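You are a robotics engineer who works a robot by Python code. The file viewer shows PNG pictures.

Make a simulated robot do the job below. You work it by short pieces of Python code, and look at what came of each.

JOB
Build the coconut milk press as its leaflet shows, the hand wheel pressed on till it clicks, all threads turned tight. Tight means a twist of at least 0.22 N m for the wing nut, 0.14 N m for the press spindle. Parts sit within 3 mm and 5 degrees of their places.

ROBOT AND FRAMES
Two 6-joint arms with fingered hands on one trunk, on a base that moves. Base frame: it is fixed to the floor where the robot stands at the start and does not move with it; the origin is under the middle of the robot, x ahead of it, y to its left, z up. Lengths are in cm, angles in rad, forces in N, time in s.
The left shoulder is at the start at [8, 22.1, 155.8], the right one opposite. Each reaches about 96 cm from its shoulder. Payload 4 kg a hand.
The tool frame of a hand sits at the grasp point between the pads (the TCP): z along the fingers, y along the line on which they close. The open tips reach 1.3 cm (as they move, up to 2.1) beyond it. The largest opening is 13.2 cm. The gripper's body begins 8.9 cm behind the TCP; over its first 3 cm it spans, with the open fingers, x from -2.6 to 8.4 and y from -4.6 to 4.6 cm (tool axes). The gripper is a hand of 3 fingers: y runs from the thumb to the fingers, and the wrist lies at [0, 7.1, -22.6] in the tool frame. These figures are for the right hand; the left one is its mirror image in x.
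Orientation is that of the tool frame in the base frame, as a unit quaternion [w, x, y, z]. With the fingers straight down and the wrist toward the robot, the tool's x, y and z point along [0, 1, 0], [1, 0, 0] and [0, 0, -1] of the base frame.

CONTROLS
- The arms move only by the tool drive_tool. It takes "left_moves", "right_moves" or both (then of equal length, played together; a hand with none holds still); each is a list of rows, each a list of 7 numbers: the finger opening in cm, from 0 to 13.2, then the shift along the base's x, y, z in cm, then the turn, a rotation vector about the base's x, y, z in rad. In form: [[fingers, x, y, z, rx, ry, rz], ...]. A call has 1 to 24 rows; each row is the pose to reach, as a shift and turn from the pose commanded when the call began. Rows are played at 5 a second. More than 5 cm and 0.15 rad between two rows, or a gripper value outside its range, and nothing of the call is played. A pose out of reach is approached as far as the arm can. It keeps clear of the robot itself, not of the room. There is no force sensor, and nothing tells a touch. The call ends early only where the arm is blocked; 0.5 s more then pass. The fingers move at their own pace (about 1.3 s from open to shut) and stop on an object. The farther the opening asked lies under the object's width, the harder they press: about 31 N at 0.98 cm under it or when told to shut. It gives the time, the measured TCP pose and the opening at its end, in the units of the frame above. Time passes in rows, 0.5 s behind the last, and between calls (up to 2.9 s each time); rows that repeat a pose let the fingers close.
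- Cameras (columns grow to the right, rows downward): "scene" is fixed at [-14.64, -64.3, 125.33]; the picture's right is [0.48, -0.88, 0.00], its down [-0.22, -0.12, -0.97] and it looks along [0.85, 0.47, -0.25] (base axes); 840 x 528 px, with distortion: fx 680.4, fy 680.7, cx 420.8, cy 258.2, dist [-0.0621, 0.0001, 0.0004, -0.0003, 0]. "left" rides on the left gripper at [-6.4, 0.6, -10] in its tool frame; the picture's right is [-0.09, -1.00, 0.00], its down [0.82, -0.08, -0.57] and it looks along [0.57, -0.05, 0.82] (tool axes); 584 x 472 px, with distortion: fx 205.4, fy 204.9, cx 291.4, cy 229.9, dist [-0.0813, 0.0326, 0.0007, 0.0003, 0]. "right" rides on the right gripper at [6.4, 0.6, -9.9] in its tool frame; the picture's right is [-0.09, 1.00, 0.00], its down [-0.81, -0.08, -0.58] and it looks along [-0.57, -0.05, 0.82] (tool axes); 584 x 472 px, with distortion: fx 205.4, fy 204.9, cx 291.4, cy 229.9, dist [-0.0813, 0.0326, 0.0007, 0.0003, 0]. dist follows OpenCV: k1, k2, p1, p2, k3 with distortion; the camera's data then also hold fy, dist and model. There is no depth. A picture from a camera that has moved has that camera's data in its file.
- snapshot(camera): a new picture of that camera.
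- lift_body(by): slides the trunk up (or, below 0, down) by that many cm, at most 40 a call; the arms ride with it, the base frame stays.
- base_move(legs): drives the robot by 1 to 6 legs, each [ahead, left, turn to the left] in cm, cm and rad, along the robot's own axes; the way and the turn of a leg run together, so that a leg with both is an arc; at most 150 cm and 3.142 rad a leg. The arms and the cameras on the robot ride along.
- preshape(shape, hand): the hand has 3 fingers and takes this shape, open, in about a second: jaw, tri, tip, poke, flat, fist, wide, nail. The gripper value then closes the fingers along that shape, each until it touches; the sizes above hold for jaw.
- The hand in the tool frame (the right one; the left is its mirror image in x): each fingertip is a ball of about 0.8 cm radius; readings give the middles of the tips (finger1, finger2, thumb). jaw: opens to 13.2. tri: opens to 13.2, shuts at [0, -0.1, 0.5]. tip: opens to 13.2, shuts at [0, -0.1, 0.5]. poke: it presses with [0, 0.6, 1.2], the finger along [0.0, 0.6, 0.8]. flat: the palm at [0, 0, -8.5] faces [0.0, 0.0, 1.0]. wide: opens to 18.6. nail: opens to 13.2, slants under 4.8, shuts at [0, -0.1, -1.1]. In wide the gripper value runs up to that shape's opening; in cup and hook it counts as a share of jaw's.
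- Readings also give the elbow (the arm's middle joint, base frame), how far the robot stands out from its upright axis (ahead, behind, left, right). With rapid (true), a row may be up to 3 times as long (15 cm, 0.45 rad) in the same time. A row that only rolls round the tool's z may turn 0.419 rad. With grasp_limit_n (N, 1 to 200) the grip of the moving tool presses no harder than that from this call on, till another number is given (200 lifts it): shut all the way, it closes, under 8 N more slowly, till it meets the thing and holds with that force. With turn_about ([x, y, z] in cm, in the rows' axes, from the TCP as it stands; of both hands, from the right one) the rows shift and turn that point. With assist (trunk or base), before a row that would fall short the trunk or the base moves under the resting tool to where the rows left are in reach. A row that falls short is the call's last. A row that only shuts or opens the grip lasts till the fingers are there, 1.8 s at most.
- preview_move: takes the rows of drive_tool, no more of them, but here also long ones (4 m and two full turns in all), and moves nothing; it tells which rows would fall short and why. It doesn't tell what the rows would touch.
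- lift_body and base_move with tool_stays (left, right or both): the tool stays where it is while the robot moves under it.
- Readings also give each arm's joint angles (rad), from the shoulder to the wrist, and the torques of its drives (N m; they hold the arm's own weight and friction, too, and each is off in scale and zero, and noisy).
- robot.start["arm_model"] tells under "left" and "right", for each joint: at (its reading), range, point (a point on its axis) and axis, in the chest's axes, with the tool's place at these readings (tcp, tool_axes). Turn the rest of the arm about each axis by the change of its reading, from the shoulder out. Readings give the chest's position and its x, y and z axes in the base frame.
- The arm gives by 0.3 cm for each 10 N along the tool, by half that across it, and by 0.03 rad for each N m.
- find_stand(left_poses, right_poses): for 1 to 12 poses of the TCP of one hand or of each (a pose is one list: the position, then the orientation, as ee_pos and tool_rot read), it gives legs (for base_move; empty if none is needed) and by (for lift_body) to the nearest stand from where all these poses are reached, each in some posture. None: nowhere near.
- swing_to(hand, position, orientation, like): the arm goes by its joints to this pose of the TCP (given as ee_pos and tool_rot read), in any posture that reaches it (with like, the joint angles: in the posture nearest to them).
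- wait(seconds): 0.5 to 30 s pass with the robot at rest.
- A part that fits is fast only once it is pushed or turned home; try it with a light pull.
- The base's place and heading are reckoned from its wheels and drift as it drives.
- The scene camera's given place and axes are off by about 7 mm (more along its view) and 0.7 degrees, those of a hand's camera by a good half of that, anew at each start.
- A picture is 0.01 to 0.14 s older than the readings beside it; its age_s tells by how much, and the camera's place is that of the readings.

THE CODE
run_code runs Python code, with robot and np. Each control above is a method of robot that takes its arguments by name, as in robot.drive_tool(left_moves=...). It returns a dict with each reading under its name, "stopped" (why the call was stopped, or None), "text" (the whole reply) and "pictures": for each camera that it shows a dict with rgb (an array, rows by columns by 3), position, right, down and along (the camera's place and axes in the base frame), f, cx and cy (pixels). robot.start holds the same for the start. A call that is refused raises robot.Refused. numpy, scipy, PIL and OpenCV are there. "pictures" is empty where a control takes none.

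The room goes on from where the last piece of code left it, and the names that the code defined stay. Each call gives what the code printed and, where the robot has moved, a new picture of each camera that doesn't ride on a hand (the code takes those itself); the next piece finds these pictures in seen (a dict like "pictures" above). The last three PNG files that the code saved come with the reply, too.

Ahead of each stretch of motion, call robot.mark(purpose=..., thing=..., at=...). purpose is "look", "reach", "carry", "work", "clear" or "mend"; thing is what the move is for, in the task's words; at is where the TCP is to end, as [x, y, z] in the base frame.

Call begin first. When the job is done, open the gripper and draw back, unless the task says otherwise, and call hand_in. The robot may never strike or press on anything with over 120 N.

Request:
begin()

```text
The code runs in /workdir/runs/start0.
t: 0.0
left_ee_pos: [63.57, 24.24, 98.58]
left_tool_rot: [-0.002, 0.707, 0.708, -0.001]
left_opening: 13.21
left_shape: jaw
left_fingertips: [[-1.26, 7.33, 0.48], [1.14, 7.3, 0.51], [-0.06, -7.49, 0.42]]
left_joint angles: [0.038, 0.827, 0.0, 0.497, -0.028, -2.023, -0.042]
left_joint torques: [-0.46, 14.45, -0.18, 6.14, 0.1, -0.65, 0.52]
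left_elbow: [38.29, 23.31, 133.29]
right_ee_pos: [43.96, -63.58, 94.12]
right_tool_rot: [-0.002, 0.707, 0.707, 0.0]
right_opening: 13.17
right_shape: jaw
right_fingertips: [[1.25, 7.46, 0.49], [-1.25, 7.41, 0.47], [0.0, -7.53, 0.4]]
right_joint angles: [0.77, 0.726, 0.0, 0.553, -0.475, -1.794, -0.752]
right_joint torques: [0.91, 21.07, 0.32, 7.39, -0.41, -0.46, -0.09]
right_elbow: [27.84, -41.39, 130.42]
trunk travel left (down, up): [-81.1, 2.9]
robot x, y, heading: [-0.18, -0.23, -0.003]
stands out: [76.4, 29.0, 29.3, 69.1]
chest position: [0.48, -0.17, 155.71]
chest axes: [[1.0, 0.0, -0.0033], [0.0, 1.0, 0.0011], [0.0033, -0.0011, 1.0]]
at 0 s; pictures: scene
```

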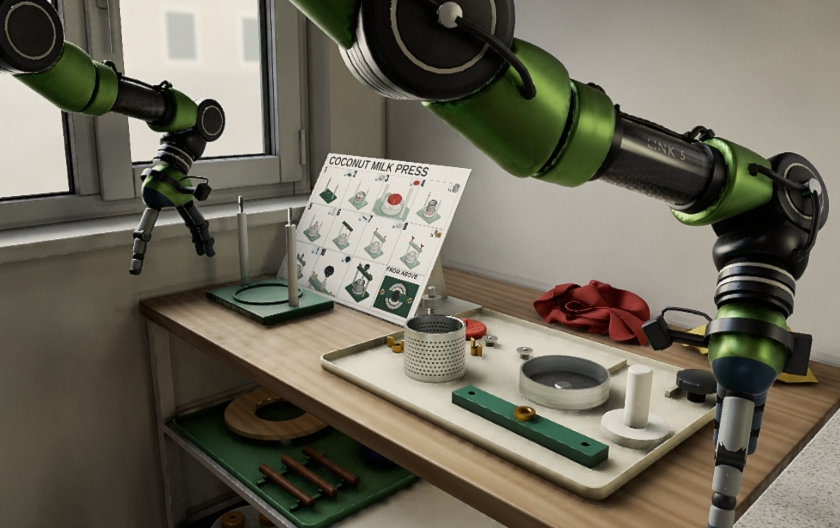

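```python
import numpy as np, cv2
from PIL import Image
print(robot.start.keys())
for c in ['scene','left','right']:
    r=robot.snapshot(camera=c)
    p=r['pictures'][c]
    print(c,{k:v for k,v in p.items() if k!='rgb'})
    im=Image.fromarray(p['rgb']); 
    im.resize((im.width*2,im.height*2),Image.LANCZOS).save(f'{c}0.png')
print(robot.start['arm_model'])
print([m for m in dir(robot) if not m.startswith('_')])
```

```text
dict_keys(['stopped', 'text', 't', 'left_ee_pos', 'left_tool_rot', 'left_opening', 'left_shape', 'left_fingertips', 'left_joint angles', 'left_joint torques', 'left_elbow', 'right_ee_pos', 'right_tool_rot', 'right_opening', 'right_shape', 'right_fingertips', 'right_joint angles', 'right_joint torques', 'right_elbow', 'trunk travel left (down, up)', 'robot x, y, heading', 'stands out', 'chest position', 'chest axes', 'pictures', 'arm_model'])
scene {'position': array([-14.64, -64.3 , 125.33]), 'right': array([ 0.4809, -0.8768,  0.    ]), 'down': array([-0.2192, -0.1202, -0.9683]), 'along': array([ 0.8489,  0.4656, -0.25  ]), 'f': 680.4, 'cx': 420.8, 'cy': 258.2, 'fy': 680.7, 'dist': array([-0.0621,  0.0001,  0.0004, -0.0003,  0.    ]), 'model': 'radial', 'age_s': 0.099}
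left {'position': array([ 64.23,  17.94, 108.48]), 'right': array([-0.9958, -0.0917,  0.0031]), 'down': array([-0.0733,  0.8141,  0.5761]), 'along': array([-0.0554,  0.5734, -0.8174]), 'f': 205.4, 'cx': 291.4, 'cy': 229.9, 'fy': 204.9, 'dist': array([-0.0813,  0.0326,  0.0007,  0.0003,  0.    ]), 'model': 'radial', 'age_s': 0.025}
right {'position': array([ 44.52, -57.1 , 103.9 ]), 'right': array([ 0.9959, -0.0912, -0.0039]), 'down': array([-0.0725, -0.8163,  0.573 ]), 'along': array([-0.0554, -0.5703, -0.8195]), 'f': 205.4, 'cx': 291.4, 'cy': 229.9, 'fy': 204.9, 'dist': array([-0.0813,  0.0326,  0.0007,  0.0003,  0.    ]), 'model': 'radial', 'age_s': 0.027}
{'left': {'at': [0.0384, 0.82798, 0.0, 0.49794, -0.02723, -2.02301, -0.04154], 'range': [[-1.8675, 1.8675], [-1.15192, 2.16421], [0.0, 0.0], [0.03491, 2.56563], [-2.86234, 2.86234], [-2.00713, 2.00713], [-3.00197, 3.00197]], 'point': [[7.45, 22.27, 10.38], [7.48, 22.26, 0.01], [15.79, 22.57, -7.57], [37.72, 23.39, -22.46], [47.43, 23.76, -28.76], [70.0, 24.62, -34.32], [65.52, 24.61, -39.7]], 'axis': [[-0.0033, 0.0011, 1.0], [0.0384, -0.9993, 0.0012], [0.0, 0.0, 0.0], [0.0384, -0.9993, 0.0012], [-0.9702, -0.037, 0.2393], [0.0319, -0.9992, -0.0253], [0.6398, 0.001, 0.7686]], 'slides': [False, False, False, False, False, False, False], 'tcp': [63.02, 24.59, -56.91], 'tool_axes': [[0.0, 1.0, -0.0013], [1.0, 0.0, 0.0039], [0.0039, -0.0013, -1.0]]}, 'right': {'at': [0.77021, 0.72641, 0.0, 0.55397, -0.47525, -1.79402, -0.75294], 'range': [[-1.8675, 1.8675], [-1.15192, 2.16421], [0.0, 0.0], [0.03491, 2.56563], [-2.86234, 2.86234], [-2.00713, 2.00713], [-3.00197, 3.00197]], 'point': [[7.45, -21.9, 10.42], [7.48, -21.91, 0.06], [12.87, -27.12, -8.32], [27.48, -41.26, -25.36], [34.25, -47.81, -32.1], [50.27, -63.33, -38.69], [45.8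, -63.33, -44.08]], 'axis': [[0.0033, -0.0011, -1.0], [-0.6963, -0.7178, -0.0015], [0.0, 0.0, 0.0], [-0.6963, -0.7178, -0.0015], [0.6887, -0.6674, -0.2834], [-0.5265, -0.729, 0.4375], [-0.6386, -0.0006, -0.7695]], 'slides': [False, False, False, False, False, False, False], 'tcp': [43.32, -63.35, -61.29], 'tool_axes': [[0.0004, 1.0, -0.0011], [1.0, -0.0004, 0.0054], [0.0054, -0.0011, -1.0]]}}
['Refused', 'start']
at 0 s; pictures: scene0.png, left0.png, right0.png
```

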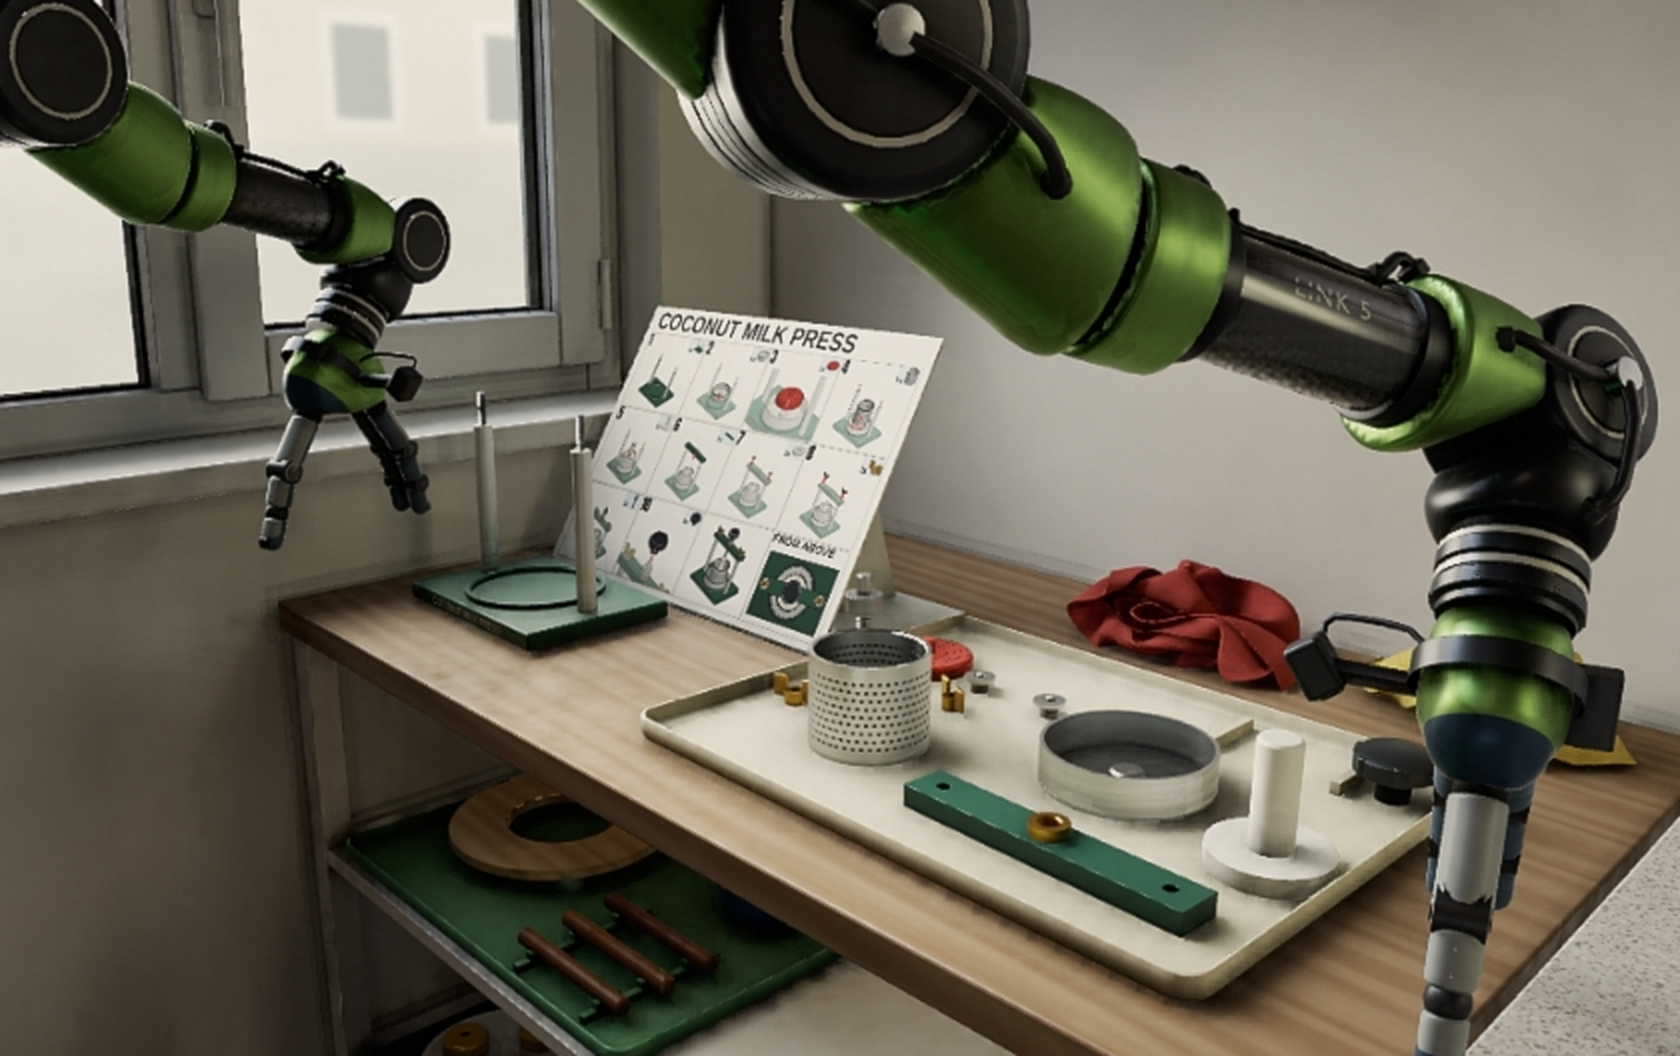

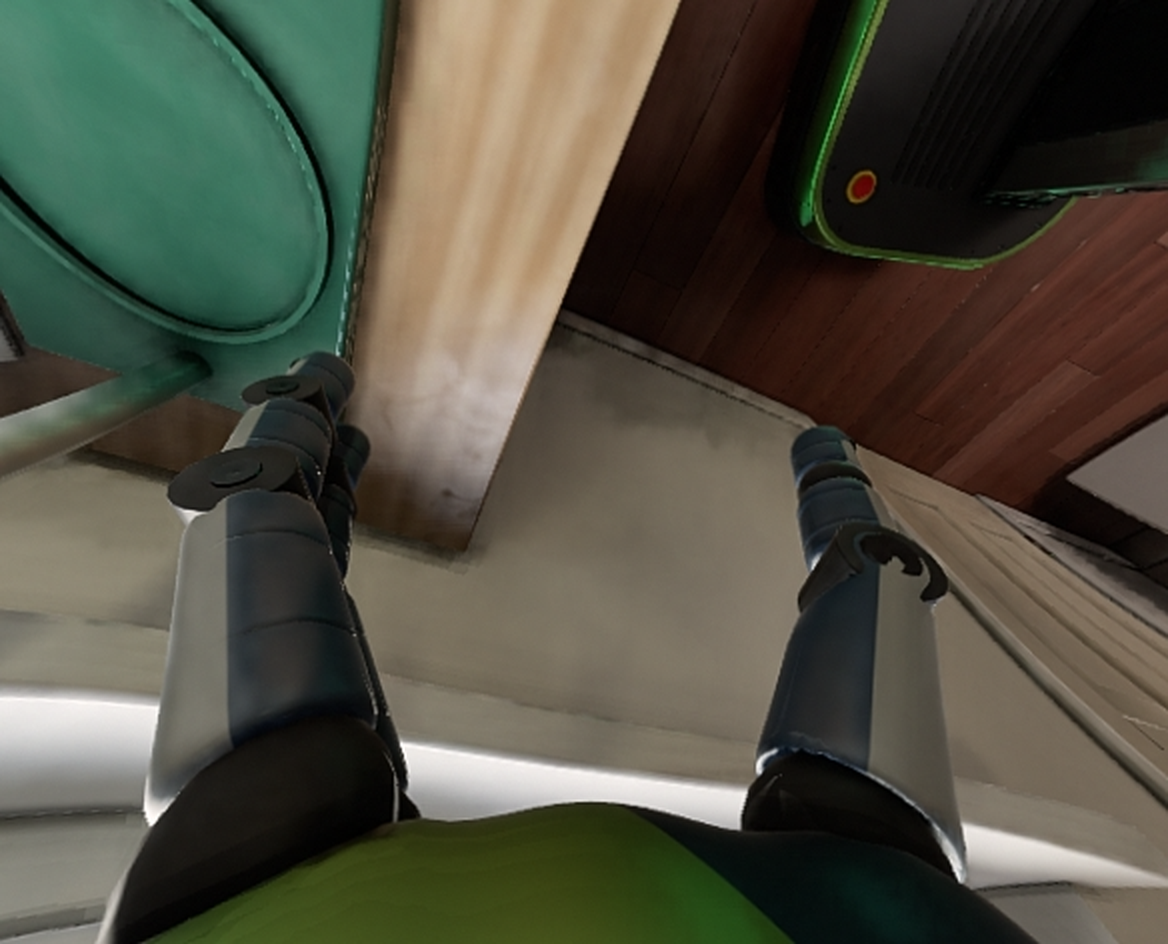

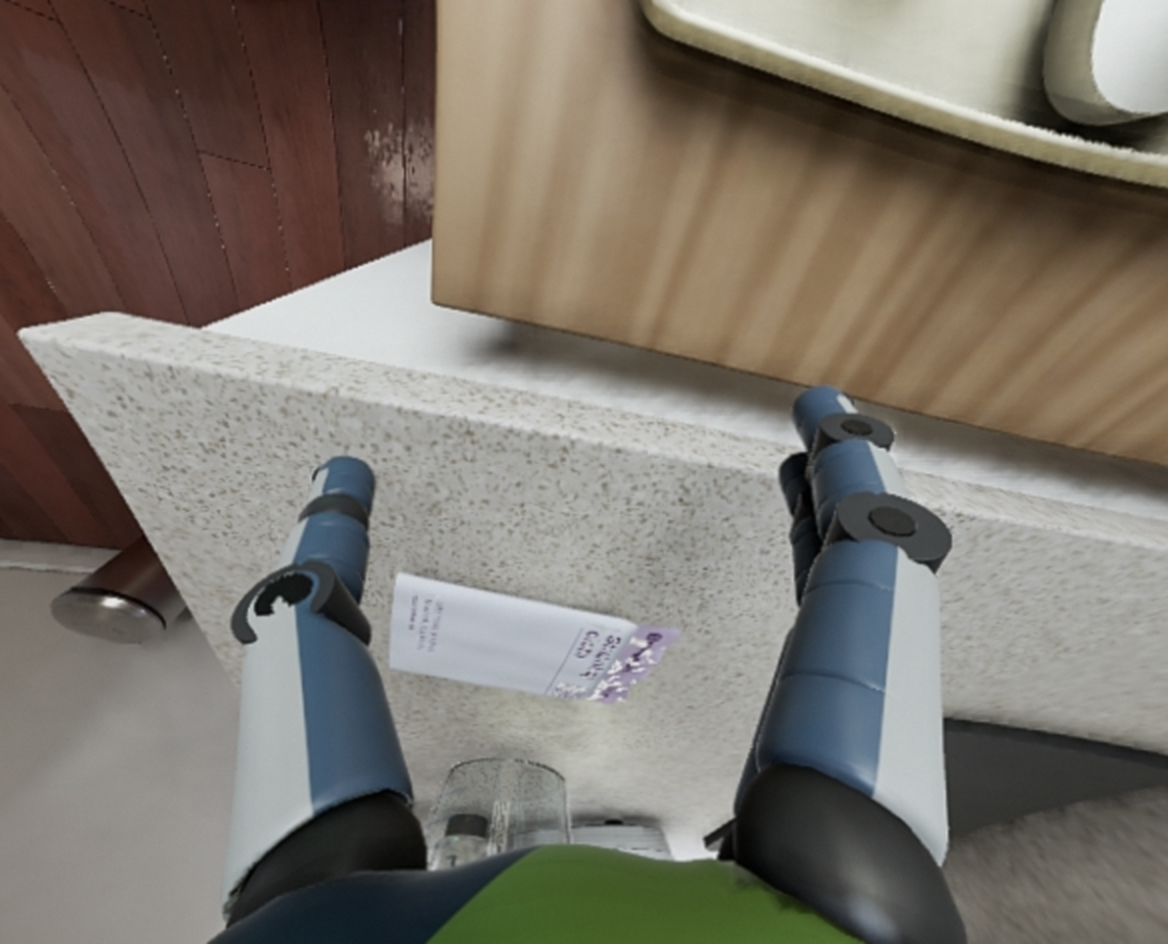

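```python
def snap(c,n=1):
    ps=[robot.snapshot(camera=c)['pictures'][c] for i in range(n)]
    p=dict(ps[-1]); p['rgb']=np.mean([q['rgb'].astype(float) for q in ps],0).round().astype(np.uint8)
    return p
def crop(p,box,s,name):
    im=Image.fromarray(p['rgb']).crop(box)
    im=im.resize((int(im.width*s),int(im.height*s)),Image.LANCZOS); im.save(name); return im
S0=snap('scene',6)
crop(S0,(270,145,480,330),7,'a.png')
crop(S0,(370,270,740,480),4.2,'b.png')
crop(S0,(190,180,360,340),7,'c.png')
```

```text
at 0 s; pictures: a.png, b.png, c.png
```

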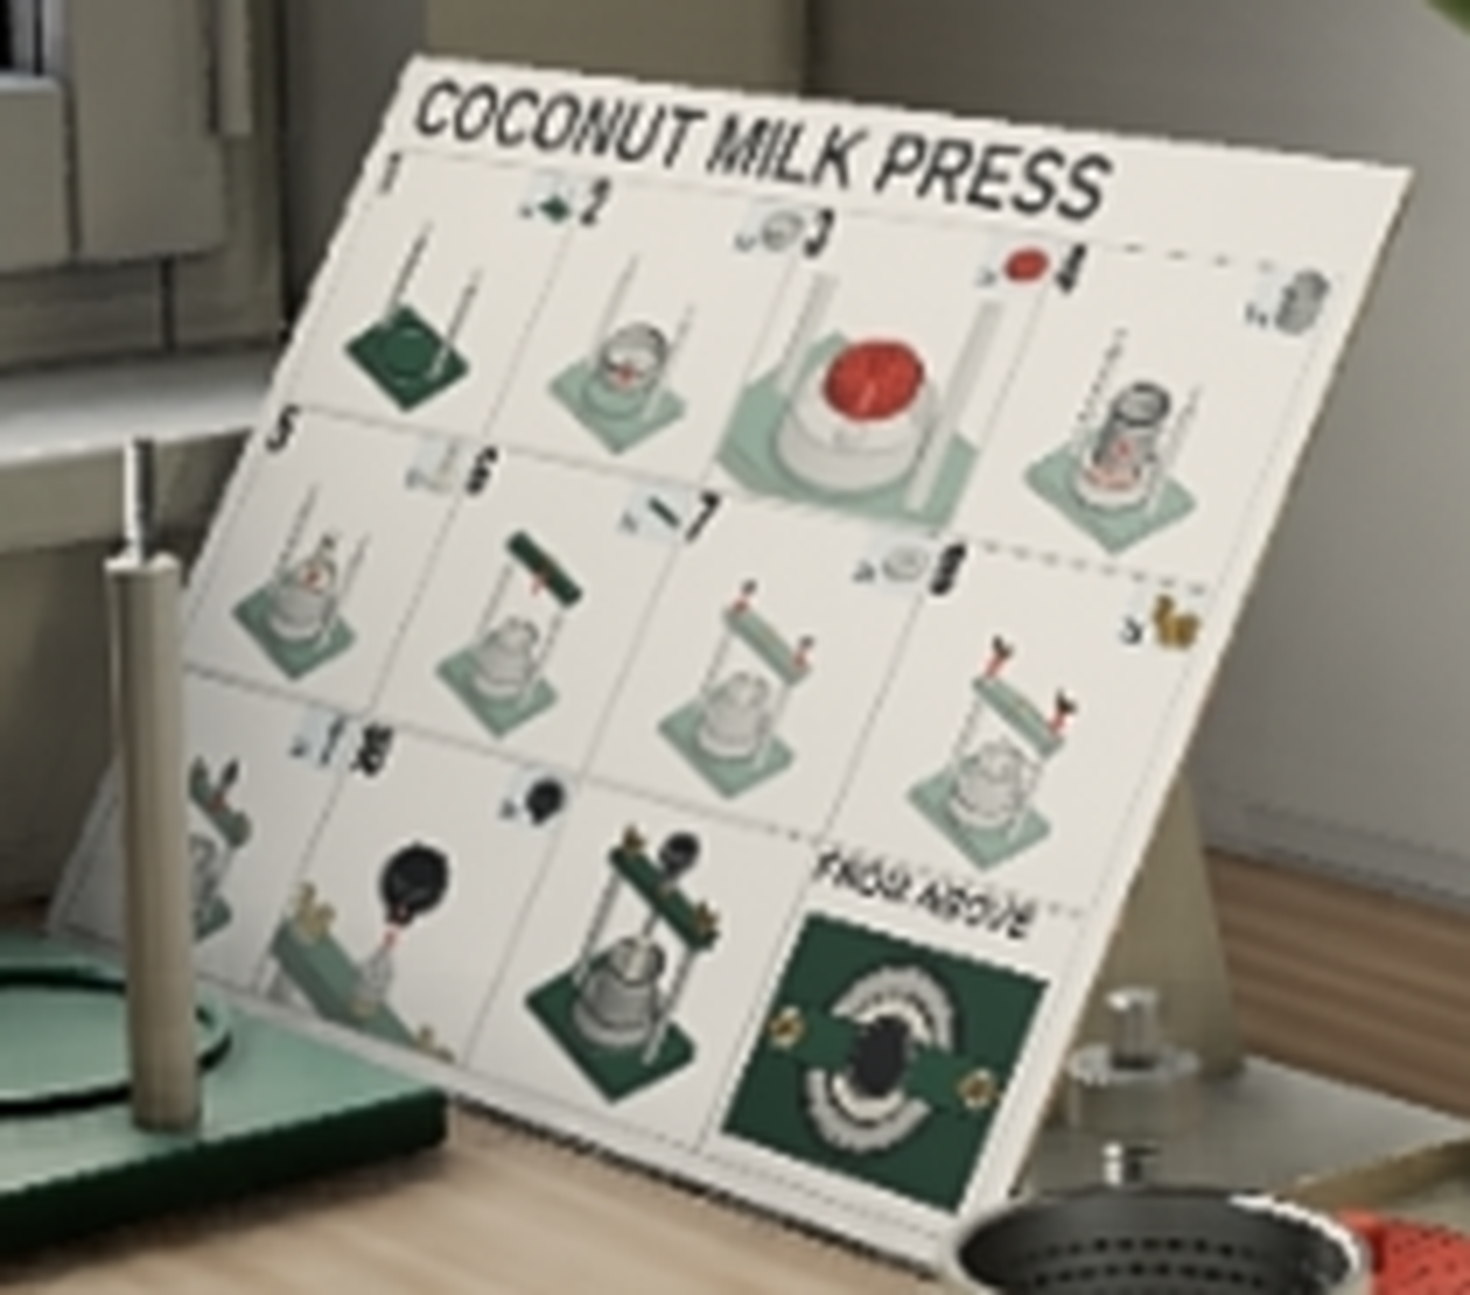

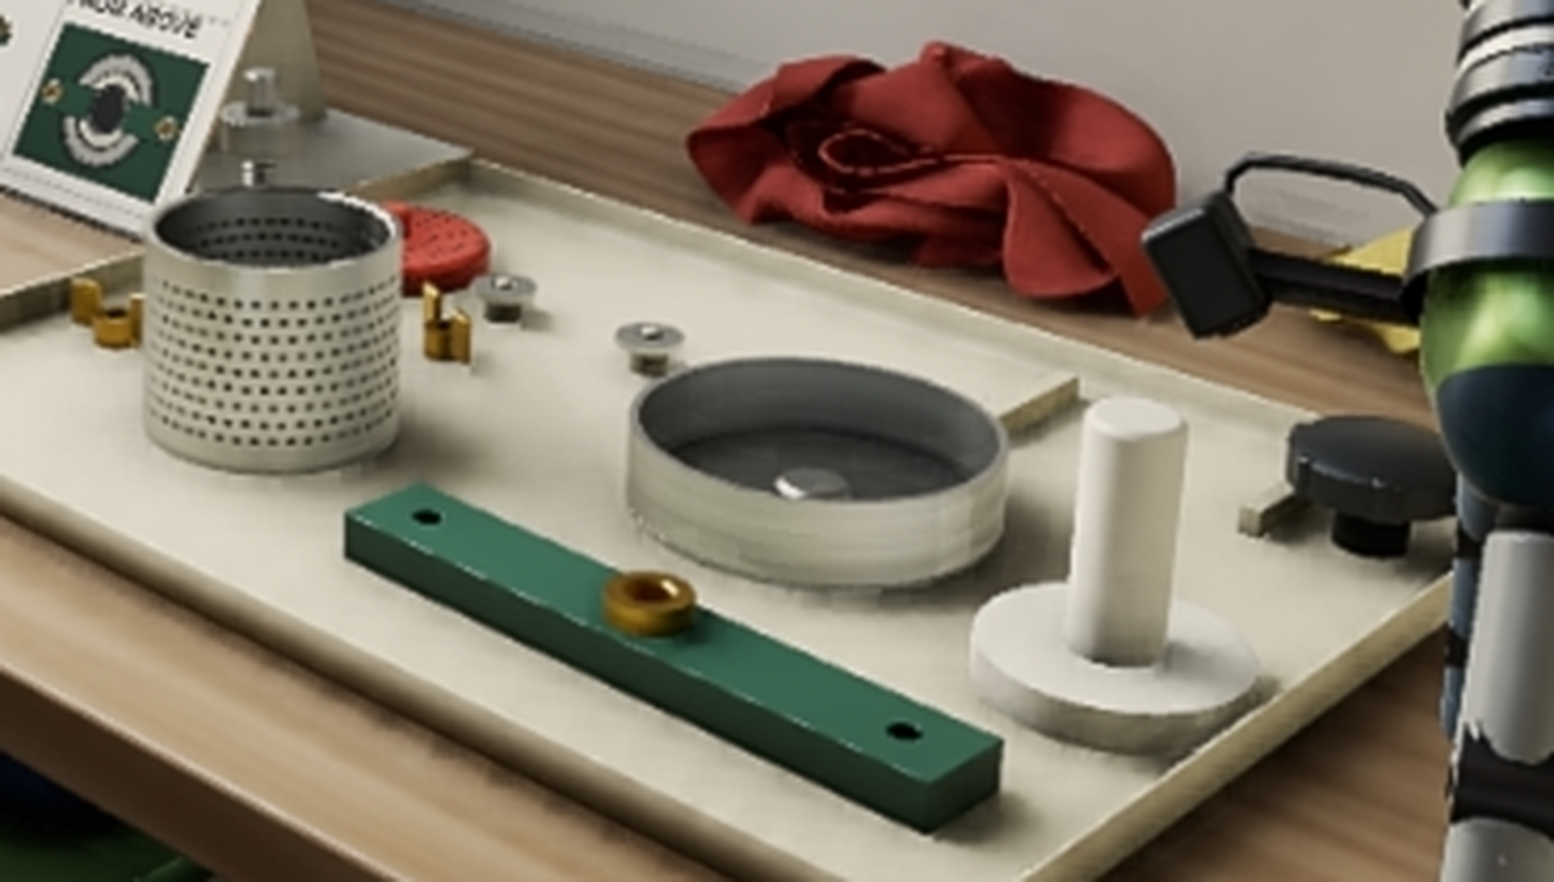

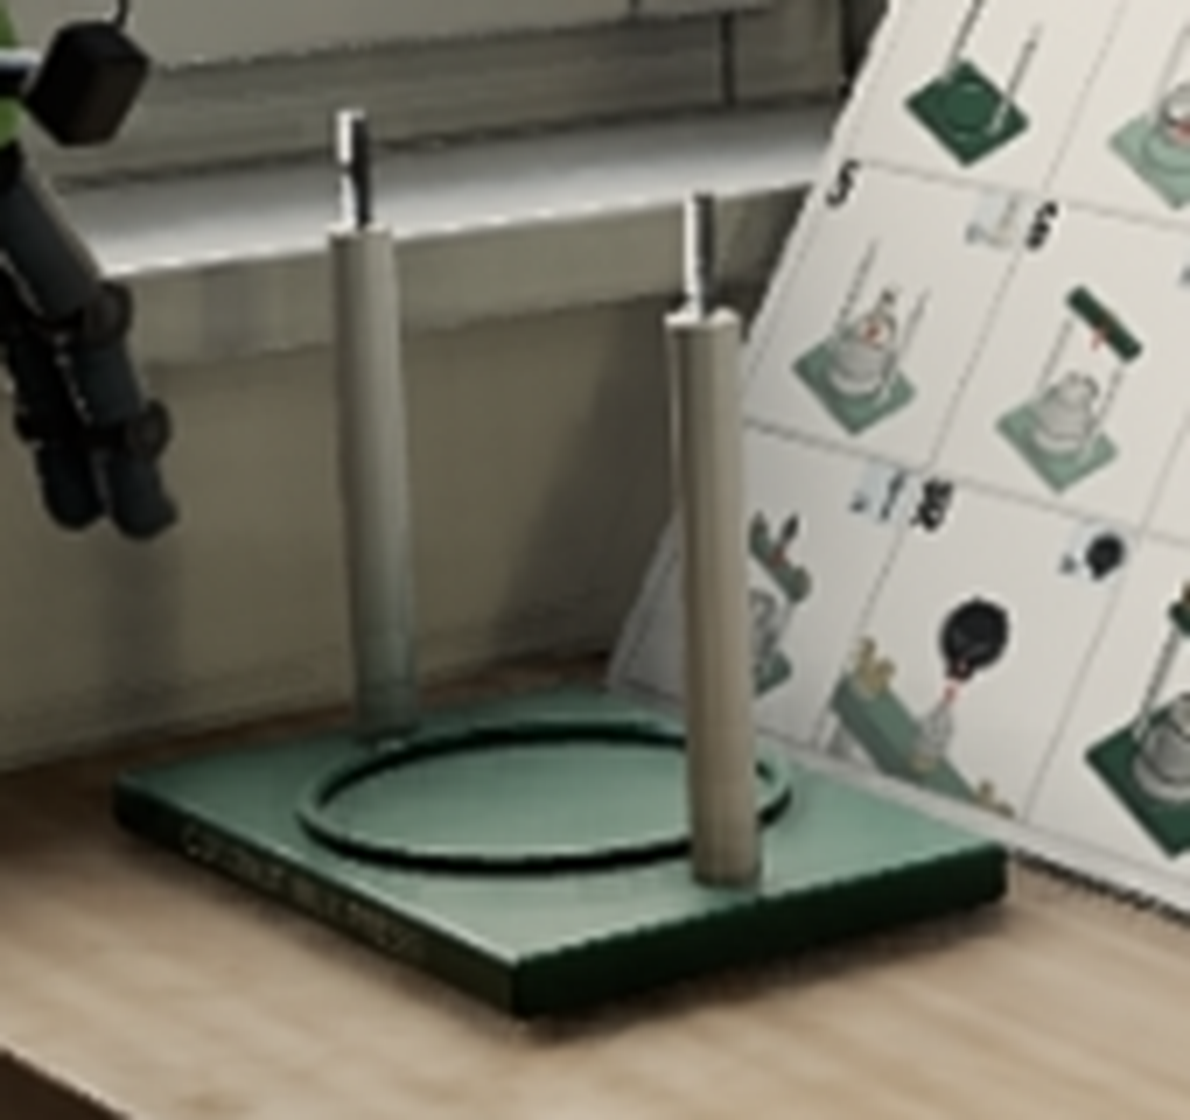

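```python
from scipy.spatial.transform import Rotation as Rot
from scipy.optimize import least_squares
def KD(p):
    return np.array([[p['f'],0,p['cx']],[0,p.get('fy',p['f']),p['cy']],[0,0,1.]]),np.array(p['dist'],float)
def RC(p):
    M=np.array([p['right'],p['down'],p['along']],float).T
    u,s,vt=np.linalg.svd(M); return u@vt
def ray(p,uv):
    K,D=KD(p)
    x=cv2.undistortPointsIter(np.array(uv,float).reshape(-1,1,2),K,D,None,None,(3,100,1e-10)).reshape(-1,2)
    d=np.c_[x,np.ones(len(x))]@RC(p).T
    d/=np.linalg.norm(d,axis=1)[:,None]
    return d if np.ndim(uv)>1 else d[0]
def proj(p,X):
    K,D=KD(p); Xc=(np.array(X,float).reshape(-1,3)-p['position'])@RC(p)
    uv=cv2.projectPoints(Xc,np.zeros(3),np.zeros(3),K,D)[0].reshape(-1,2)
    return uv if np.ndim(X)>1 else uv[0]
def onz(p,uv,z):
    d=ray(p,uv); o=np.array(p['position'])
    t=(z-o[2])/d[...,2]
    return o+d*np.array(t)[...,None]
def tri(obs):
    A=np.zeros((3,3));b=np.zeros(3)
    for p,uv in obs:
        d=ray(p,uv);M=np.eye(3)-np.outer(d,d);A+=M;b+=M@p['position']
    X=np.linalg.solve(A,b)
    return X,[np.round(proj(p,X)-uv,1) for p,uv in obs]
np.set_printoptions(precision=2,suppress=True,linewidth=150)
L0=snap('left',4);R0=snap('right',4)
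print('table corner',tri([(S0,(140,301)),(L0,(234,275))]))
print('post foot',tri([(S0,(245,285)),(L0,(96,186))]))
print('tray corner',tri([(S0,(600,491)),(R0,(326,10))]))
for z in (80,82,84,86):
    print(z,[onz(S0,uv,z) for uv in [(140,301),(264,325),(333,308),(600,497),(321,368)]],onz(R0,(216,151),z),onz(L0,(234,275),z))
```

```text
table corner (array([71.89, 47.52, 82.74]), [array([1.8, 0.9]), array([1. , 1.9])])
post foot (array([84.93, 29.67, 86.28]), [array([ 6.4, -3.7]), array([15.9,  4.9])])
tray corner (array([ 47.09, -52.01,  85.13]), [array([7.1, 3.1]), array([ -0.2, -18.2])])
80 [array([77.69, 55.58, 80.  ]), array([79.36, 21.88, 80.  ]), array([94.23, 16.23, 80.  ]), array([ 54.02, -49.86,  80.  ]), array([68.17, -0.18, 80.  ])] [ 35.34 -62.01  80.  ] [72.87 50.13 80.  ]
82 [array([73.62, 50.29, 82.  ]), array([75.21, 18.08, 82.  ]), array([89.43, 12.68, 82.  ]), array([ 50.99, -50.5 ,  82.  ]), array([64.52, -3.01, 82.  ])] [ 36.11 -61.6   82.  ] [72.26 47.87 82.  ]
84 [array([69.55, 45.  , 84.  ]), array([71.07, 14.28, 84.  ]), array([84.63,  9.12, 84.  ]), array([ 47.96, -51.13,  84.  ]), array([60.86, -5.84, 84.  ])] [ 36.88 -61.19  84.  ] [71.66 45.61 84.  ]
86 [array([65.47, 39.72, 86.  ]), array([66.92, 10.48, 86.  ]), array([79.82,  5.57, 86.  ]), array([ 44.93, -51.77,  86.  ]), array([57.21, -8.67, 86.  ])] [ 37.65 -60.78  86.  ] [71.05 43.35 86.  ]
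at 0 s; pictures: none, as the robot has not moved
```

```python
ZT=82.9
def show(n,uv,z,p=None):
    X=onz(p or S0,uv,z); 
    u=X[0]*.951-X[1]*.309; v=X[0]*.309+X[1]*.951
    print(f'{n:18s}',X,'uv',round(u,1),round(v,1)); return X
def cb(x,y): return (370+x/4.2-.5,270+y/4.2-.5)
def cc(x,y): return (190+x/7-.5,180+y/7-.5)
def ca(x,y): return (270+x/7-.5,145+y/7-.5)
def height(p,uv,X):
    d=ray(p,uv);o=p['position'];t=np.dot(X[:2]-o[:2],d[:2])/np.dot(d[:2],d[:2]);return o+t*d
A=show('base nr bot',cc(522,1022),ZT); print(height(S0,cc(520,962),A))
show('base fr bot',cc(1006,897),ZT);show('base nl bot',cc(116,822),ZT)
P1=show('post R foot',cc(726,878),ZT+1.6);print(height(S0,cc(703,320),P1),height(S0,cc(698,196),P1))
P2=show('post L foot',cc(386,735),ZT+1.6);print(height(S0,cc(360,233),P2),height(S0,cc(350,113),P2))
show('ring c',cc(546,797),ZT+1.9)
B=show('basket',cb(272,425),ZT+.3);print(height(S0,cb(274,228),B))
B=show('bowl',cb(815,515),ZT+.3);print(height(S0,cb(820,428),B))
B=show('plunger',cb(1112,690),ZT+.3);print(height(S0,cb(1137,416),B),height(S0,cb(1114,650),B))
B=show('bar c1',cb(926,832),ZT+.3);print(height(S0,cb(926,783),B))
show('bar c2',cb(998,790),ZT+.3);show('bar c3',cb(346,556),ZT+.3)
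show('bar h1',cb(427,517),ZT+2.1);show('bar h2',cb(904,731),ZT+2.1)
B=show('wheel',cb(1371,542),ZT+.3);print(height(S0,cb(1375,445),B))
B=show('washer1',cb(503,315),ZT+.3);print(height(S0,cb(506,287),B))
B=show('washer2',cb(650,368),ZT+.3);print(height(S0,cb(650,335),B))
B=show('nut1',cb(116,340),ZT+.3);print(height(S0,cb(116,312),B))
B=show('nut2',cb(446,353),ZT+.3)
B=show('red',cb(415,265),ZT+.3)
show('leaf bl',ca(45,930),ZT);show('leaf br',ca(960,1280),ZT)
for uv in [(321,362),(600,494),(482,312)]: show('tray',uv,ZT+1)
crop(S0,(380,275,540,390),9,'a.png')
crop(S0,(580,340,740,460),9,'b.png')
```

```text
base nr bot        [73.15 16.18 82.9 ] uv 64.6 38.0
[73.18 16.15 84.53]
base fr bot        [87.47 11.17 82.9 ] uv 79.7 37.6
base nl bot        [80.35 38.12 82.9 ] uv 64.6 61.1
post R foot        [81.24 15.93 84.5 ] uv 72.3 40.3
[81.32 15.84 99.94] [ 81.33  15.83 103.25]
post L foot        [86.95 33.52 84.5 ] uv 72.3 58.7
[87.1  33.37 99.75] [ 87.05  33.42 103.28]
ring c             [83.79 24.49 84.8 ] uv 72.1 49.2
basket             [ 69.79 -20.31  83.2 ] uv 72.7 2.2
[ 69.81 -20.34  90.72]
bowl               [ 71.92 -39.78  83.2 ] uv 80.7 -15.6
[ 71.92 -39.77  86.36]
plunger            [ 64.56 -51.19  83.2 ] uv 77.2 -28.7
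[ 64.55 -51.16  91.99] [ 64.55 -51.14  84.51]
bar c1             [ 54.33 -48.38  83.2 ] uv 66.6 -29.2
[ 54.31 -48.28  84.68]
bar c2             [ 57.39 -49.58  83.2 ] uv 69.9 -29.4
bar c3             [ 61.72 -27.26  83.2 ] uv 67.1 -6.8
bar h1             [ 62.18 -29.9   85.  ] uv 68.4 -9.2
bar h2             [ 56.17 -47.13  85.  ] uv 68.0 -27.5
wheel              [ 78.54 -56.74  83.2 ] uv 92.2 -29.7
[ 78.53 -56.51  86.63]
washer1            [ 83.59 -23.41  83.2 ] uv 86.7 3.6
[ 83.63 -23.49  84.39]
washer2            [ 81.28 -30.43  83.2 ] uv 86.7 -3.8
[ 81.26 -30.38  84.53]
nut1               [ 74.01 -11.29  83.2 ] uv 73.9 12.1
[ 74.02 -11.3   84.36]
nut2               [ 78.95 -23.03  83.2 ] uv 82.2 2.5
red                [ 86.99 -18.    83.2 ] uv 88.3 9.8
leaf bl            [98.6  35.07 82.9 ] uv 82.9 63.8
leaf br            [84.81 -6.86 82.9 ] uv 82.8 19.7
tray               [62.88 -4.32 83.9 ] uv 61.1 15.3
tray               [ 48.65 -50.96  83.9 ] uv 62.0 -33.4
tray               [ 96.35 -16.45  83.9 ] uv 96.7 14.1
at 0 s; pictures: a.png, b.png
```

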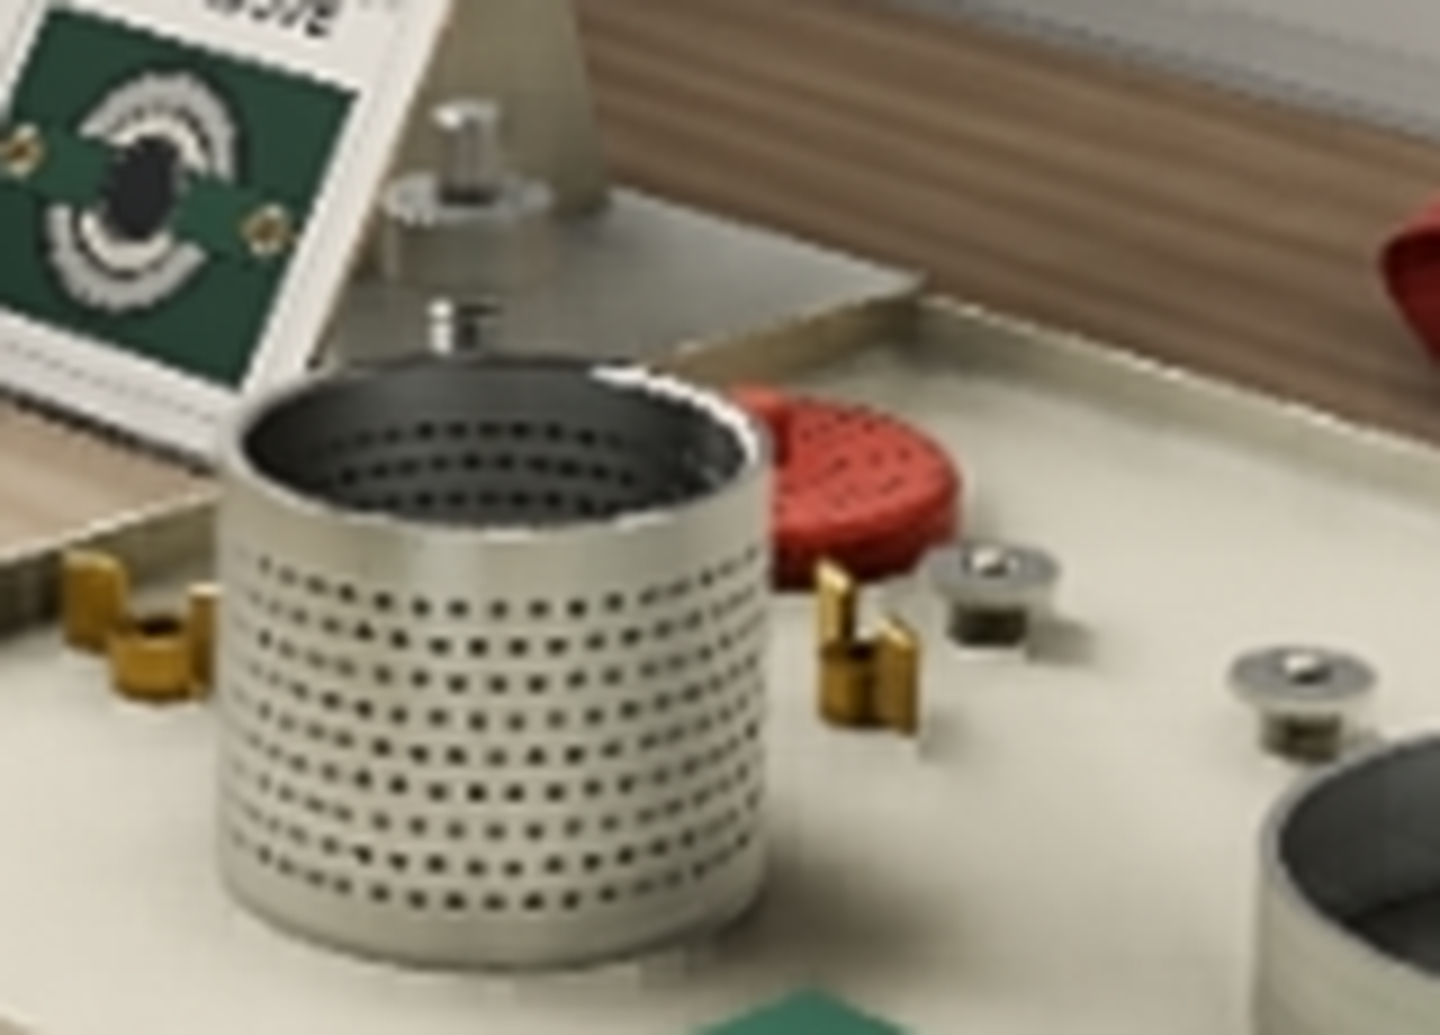

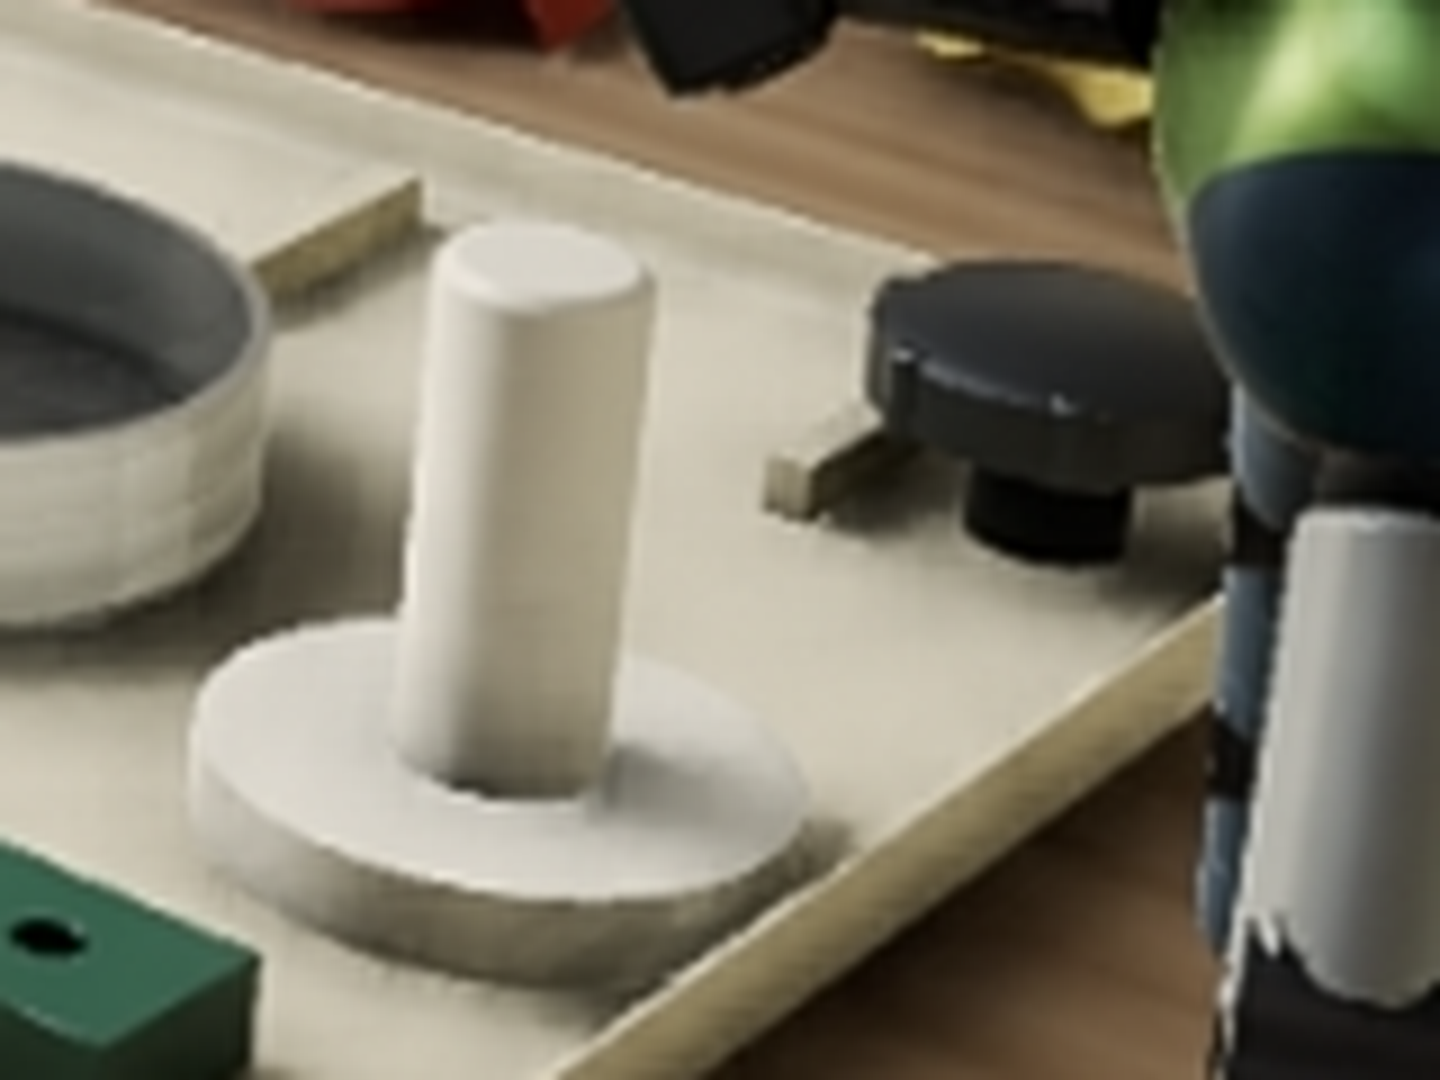

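```python
AM=robot.start['arm_model']
def fk(h,q,pts=False):
    m=AM[h];R=np.eye(3);t=np.zeros(3);P=[];A=[]
    for i in range(7):
        a=np.array(m['axis'][i]);p=np.array(m['point'][i])
        P.append(R@p+t);A.append(R@a)
        if np.linalg.norm(a)<.5: continue
        Ri=Rot.from_rotvec(a/np.linalg.norm(a)*(q[i]-m['at'][i])).as_matrix()
        t=t+R@(p-Ri@p);R=R@Ri
    out=(R@np.array(m['tcp'])+t,R@np.array(m['tool_axes']).T)
    return out+(np.array(P),np.array(A)) if pts else out
IDX=[0,1,3,4,5,6]
def ik(h,p,R,q0,it=40):
    q=np.array(q0,float)
    for k in range(it):
        t,Rc,P,A=fk(h,q,True)
        e=np.r_[p-t,30*Rot.from_matrix(R@Rc.T).as_rotvec()]
        if np.linalg.norm(e)<.02: break
        J=np.array([np.r_[np.cross(A[i],t-P[i]),30*A[i]] for i in IDX]).T
        dq=np.linalg.solve(J.T@J+1*np.eye(6),J.T@e)
        dq*=min(1,.4/np.abs(dq).max())
        q[IDX]+=dq
    rg=np.array(AM[h]['range'])
    mg=np.min(np.minimum(q-rg[:,0],rg[:,1]-q)[IDX])
    return q,np.linalg.norm(e),mg
def Rdown(psi):
    c,s=np.cos(psi),np.sin(psi)
    return np.array([[-s,c,0],[c,s,0],[0,0,-1.]]).T
def scan(h,p):
    # p in chest frame
    out={}
    for sg in (1,-1):
        q=np.array(AM[h]['at']); q,e,m=ik(h,p,Rdown(0),q,80)
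        for d in range(0,271,15):
            q,e,m=ik(h,p,Rdown(np.radians(sg*d)),q)
            out[sg*d]=(e,m,q.copy())
    return out
def rng(o):
    return ''.join(('#' if o[d][1]>.1 else '+' if o[d][1]>0 else '.') if o[d][0]<.1 else 'x' for d in sorted(o))
places={'bowl':(80.7,-15.6,86),'plunger':(77.2,-28.7,91),'wheel':(92.2,-29.7,86),'red':(88,10,85),'bar':(68,-18,85),'press':(72.3,49.5,88),'postL':(72.3,58.7,104),'postR':(72.3,40.3,104),'spind':(72.3,49.5,110)}
print(' '*10,''.join('|' if d%90==0 else ' ' for d in range(-270,271,15)))
for (u0,v0,zc) in [(18,26,140),(18,26,128)]:
    print(u0,v0,zc)
    for n,(u,v,z) in places.items():
        print(f'R {n:8s}',rng(scan('right',np.array([u-u0,v-v0,z-zc]))))
    for n in ['red','press','postL','postR']:
        u,v,z=places[n]
        print(f'L {n:8s}',rng(scan('left',np.array([u-u0,v-v0,z-zc]))))
for uv in [(385,85),(405,120),(490,133)]: print(onz(L0,uv,20),onz(L0,uv,0))
```

```text
|     |     |     |     |     |     |
18 26 140
R bowl     ...............xxxx+.................
R plunger  .....#######++xxxxx..................
R wheel    xxxxxxxxxxxxxxxxxxxxxxxxxxxxxxxxxxxxx
R red      .......+######xxxxxxxxxx######.......
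R bar      .....######+.........+######.........
R press    xxx.......######xxxxxxxxxxx######....
R postL    xxxxx.....+####xxxxxxxxxxxxxx........
R postR    ..........####+............+####.....
R spind    ..........#####+....xxx....+####+....
L red      xxxxxxxxxxxxxxxxxxxxxxxxxxxxxxxxxxxxx
L press    .......######...........######.......
L postL    ........###+...............###+......
L postR    .......###+..............+###........
18 26 128
R bowl     ......#####+..........+#####+........
R plunger  .....#####+...........+####+.........
R wheel    xx.....xxxxxxxxxxxxxxxxxxx.....xxxxxx
R red      .................xxxx................
R bar      .....+####.............+####.........
R press    x.........######++xxxxxxx+#######....
R postL    xxxx............xxxxxxxxxxxx.........
R postR    ..........###+..............++##.....
R spind    ..........+###+.....xx...............
L red      x....###xxxxxxxxxxxxxxxxx###....xxxxx
L press    .......+###+.............+####.......
L postL    ........+............................
L postR    .....................................
[30.36 12.73 20.  ] [22.7  11.56  0.  ]
[18.53 23.05 20.  ] [ 8.2  24.21  0.  ]
[-18.7   23.85  20.  ] [-37.45  25.19   0.  ]
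at 0 s; pictures: none, as the robot has not moved
```

```python
wrap=lambda a:(a+np.pi)%(2*np.pi)-np.pi
def margin(h,q):
    rg=np.array(AM[h]['range']);return np.min(np.minimum(q-rg[:,0],rg[:,1]-q)[IDX])
def ik2(h,p,R,q0=None):
    q,e,m=ik(h,p,R,AM[h]['at'] if q0 is None else q0,80)
    q[4:]=wrap(q[4:]); q2=q.copy(); q2[4]=wrap(q[4]+np.pi);q2[5]=-q[5];q2[6]=wrap(q[6]+np.pi)
    if q[5]>0:q,q2=q2,q
    return q,q2,e
def scan2(h,p):
    s1='';s2='';q=None
    for d in range(-180,181,10):
        q,q2,e=ik2(h,p,Rdown(np.radians(d)),q)
        f=lambda m:'x' if e>.1 else '#' if m>.1 else '+' if m>0 else '.'
        s1+=f(margin(h,q));s2+=f(margin(h,q2))
        if e>.1:q=None
    return s1+'   '+s2
print(' '*10,''.join('|' if d%90==0 else ' ' for d in range(-180,181,10)))
for (u0,v0,zc) in [(18,22,155),(18,22,145),(18,22,135)]:
    print(u0,v0,zc)
    for n,(u,v,z) in places.items():
        print(f'R {n:8s}',scan2('right',np.array([u-u0,v-v0,z-zc])))
    for n in ['red','press','postL','postR']:
        u,v,z=places[n]
        print(f'L {n:8s}',scan2('left',np.array([u-u0,v-v0,z-zc])))
for d in range(-180,181,30): print(d,ik2('right',np.array([54,18,104-155.]),Rdown(np.radians(d)))[0])
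```

```text
|        |        |        |        |
18 22 155
R bowl     .....+xxxxxxxxxxxxxxxxxxxxxx######++#   .....+xxxxxxxxxxxxxxxxxxxxxx#####+..+
R plunger  ......xxxxxxxxxxxxxxxxxxx########.###   ......xxxxxxxxxxxxxxxxxxx######+...+#
R wheel    xxxxxxxxxxxxxxxxxxxxxxxxxxxxxxxxxxxxx   xxxxxxxxxxxxxxxxxxxxxxxxxxxxxxxxxxxxx
R red      xxxxxxxxxxxxxxxxxxxxxxxxxxxxxxxxxxxxx   xxxxxxxxxxxxxxxxxxxxxxxxxxxxxxxxxxxxx
R bar      #################################+.##   ############+......+############+...#
R press    xxxxxxxxxxxxxxxxxxxxxxxxxxxxxxxxxxxxx   xxxxxxxxxxxxxxxxxxxxxxxxxxxxxxxxxxxxx
R postL    xxxxxxxxxxxxxxxxxxxxxxxxxxxxxxxxxxxxx   xxxxxxxxxxxxxxxxxxxxxxxxxxxxxxxxxxxxx
R postR    ###+.+###########xxxxxxxxxxx#########   ##+....##########xxxxxxxxxxx#########
R spind    ####+.########xxxxxxxxxxxxxxxxxx#####   ##+....+######xxxxxxxxxxxxxxxxxx#####
L red      xxxxxxxxxxxxxxxxxxxxxxxxxxxxxxxxxxxxx   xxxxxxxxxxxxxxxxxxxxxxxxxxxxxxxxxxxxx
L press    +.##############++++++##############+   ...############+......+############+.
L postL    #+.#########+...............+########   ....+#######+...............+######+.
L postR    .########+................+########..   ..+######+................+######+...
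18 22 145
R bowl     ############xxxxxxxxxx############.+#   .###########xxxxxxxxxx##########+....
R plunger  ...........+xxxxxxx##############.+##   ...........+xxxxxxx############+....#
R wheel    xxxxxxxxxxxxxxxxxxxxxxxxxxxxxxxxxxxxx   xxxxxxxxxxxxxxxxxxxxxxxxxxxxxxxxxxxxx
R red      #.#######xxxxxxxxxxxxxxxxxxxxx#######   ...+#####xxxxxxxxxxxxxxxxxxxxx#####+.
R bar      #########++...........+##########+.##   +########++...........+#########....+
R press    #........+xxxxxxxxxxxxxxxxxxxxxxxxxx#   #........+xxxxxxxxxxxxxxxxxxxxxxxxxx#
R postL    xx###.+###xxxxxxxxxxxxxxxxxxxxxxxxxxx   xx#+...+##xxxxxxxxxxxxxxxxxxxxxxxxxxx
R postR    ###+.+########+...............+######   #+.....+######+...............+######
R spind    ####..+#########xxxxxxxxxxxxxx#######   ##+....+########xxxxxxxxxxxxxx#######
L red      xxxxxxxxxxxxxxxxxxxxxxxxxxxxxxxxxxxxx   xxxxxxxxxxxxxxxxxxxxxxxxxxxxxxxxxxxxx
L press    +.##########+.............+#########+   ...+########+.............+#######+..
L postL    #..+#####++...................+######   ....+####++...................+####+.
L postR    .######+....................+######..   ..+####+....................+####+...
18 22 135
R bowl     #########+.............++#########..#   .+#######+.............++#######+....
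R plunger  #######+...............+########+.+##   +######+...............+#######.....+
R wheel    .xxxxxxxxxxxxxxxxxxxxxxxxxxxxxx##+.##   .xxxxxxxxxxxxxxxxxxxxxxxxxxxxxx#....#
R red      +.+##########xxxxxxxxxxxxx##########+   ...+#########xxxxxxxxxxxxx#########..
R bar      #######+................+########..##   +######+................+######+....+
R press    ####+.########xxxxxxxxxxxxxxxxxxx####   ##+....+######xxxxxxxxxxxxxxxxxxx####
R postL    ####+.+#####xxxxxxxxxxxxxxxxxxxxxxxx#   ###.....+###xxxxxxxxxxxxxxxxxxxxxxxx#
R postR    ###+..######+...................+####   #+.....+####+...................+####
R spind    ####..+#######+..xxxxxxxxxxxx..++####   ##+....+######+..xxxxxxxxxxxx..++####
L red      ##xxxxxxxxxxxxxxxxxxxxxxxxxxx####.+##   ##xxxxxxxxxxxxxxxxxxxxxxxxxxx##+...+#
L press    ..#######+..................+#######.   ...+#####+..................+#####+..
L postL    +..+###+........................++##+   ....+##+........................++#+.
L postR    .+##++........................++##+..   ..+#++........................++#+...
-180 [-0.79  0.51  0.    1.23 -0.5  -1.26 -2.31]
-150 [-0.73  0.46  0.    1.32 -0.15 -1.1  -2.91]
-120 [-0.67  0.47  0.    1.3   0.27 -1.13  2.73]
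-90 [-0.62  0.54  0.    1.19  0.57 -1.32  2.16]
-60 [-0.59  0.66  0.    0.99  0.7  -1.58  1.67]
-30 [-0.61  0.82  0.    0.69  0.64 -1.8   1.19]
0 [-0.64  1.11  0.    0.11  0.41 -1.79  0.61]
30 [-0.69  1.02  0.    0.31  0.12 -2.02  0.18]
60 [-0.74  1.03  0.    0.3  -0.2  -2.   -0.32]
90 [-0.79  1.01  0.    0.33 -0.48 -1.84 -0.79]
120 [-0.82  0.77  0.    0.79 -0.67 -1.75 -1.33]
150 [-0.82  0.62  0.    1.05 -0.68 -1.51 -1.81]
180 [-0.79  0.51  0.    1.23 -0.5  -1.26 -2.31]
at 0 s; pictures: none, as the robot has not moved
```

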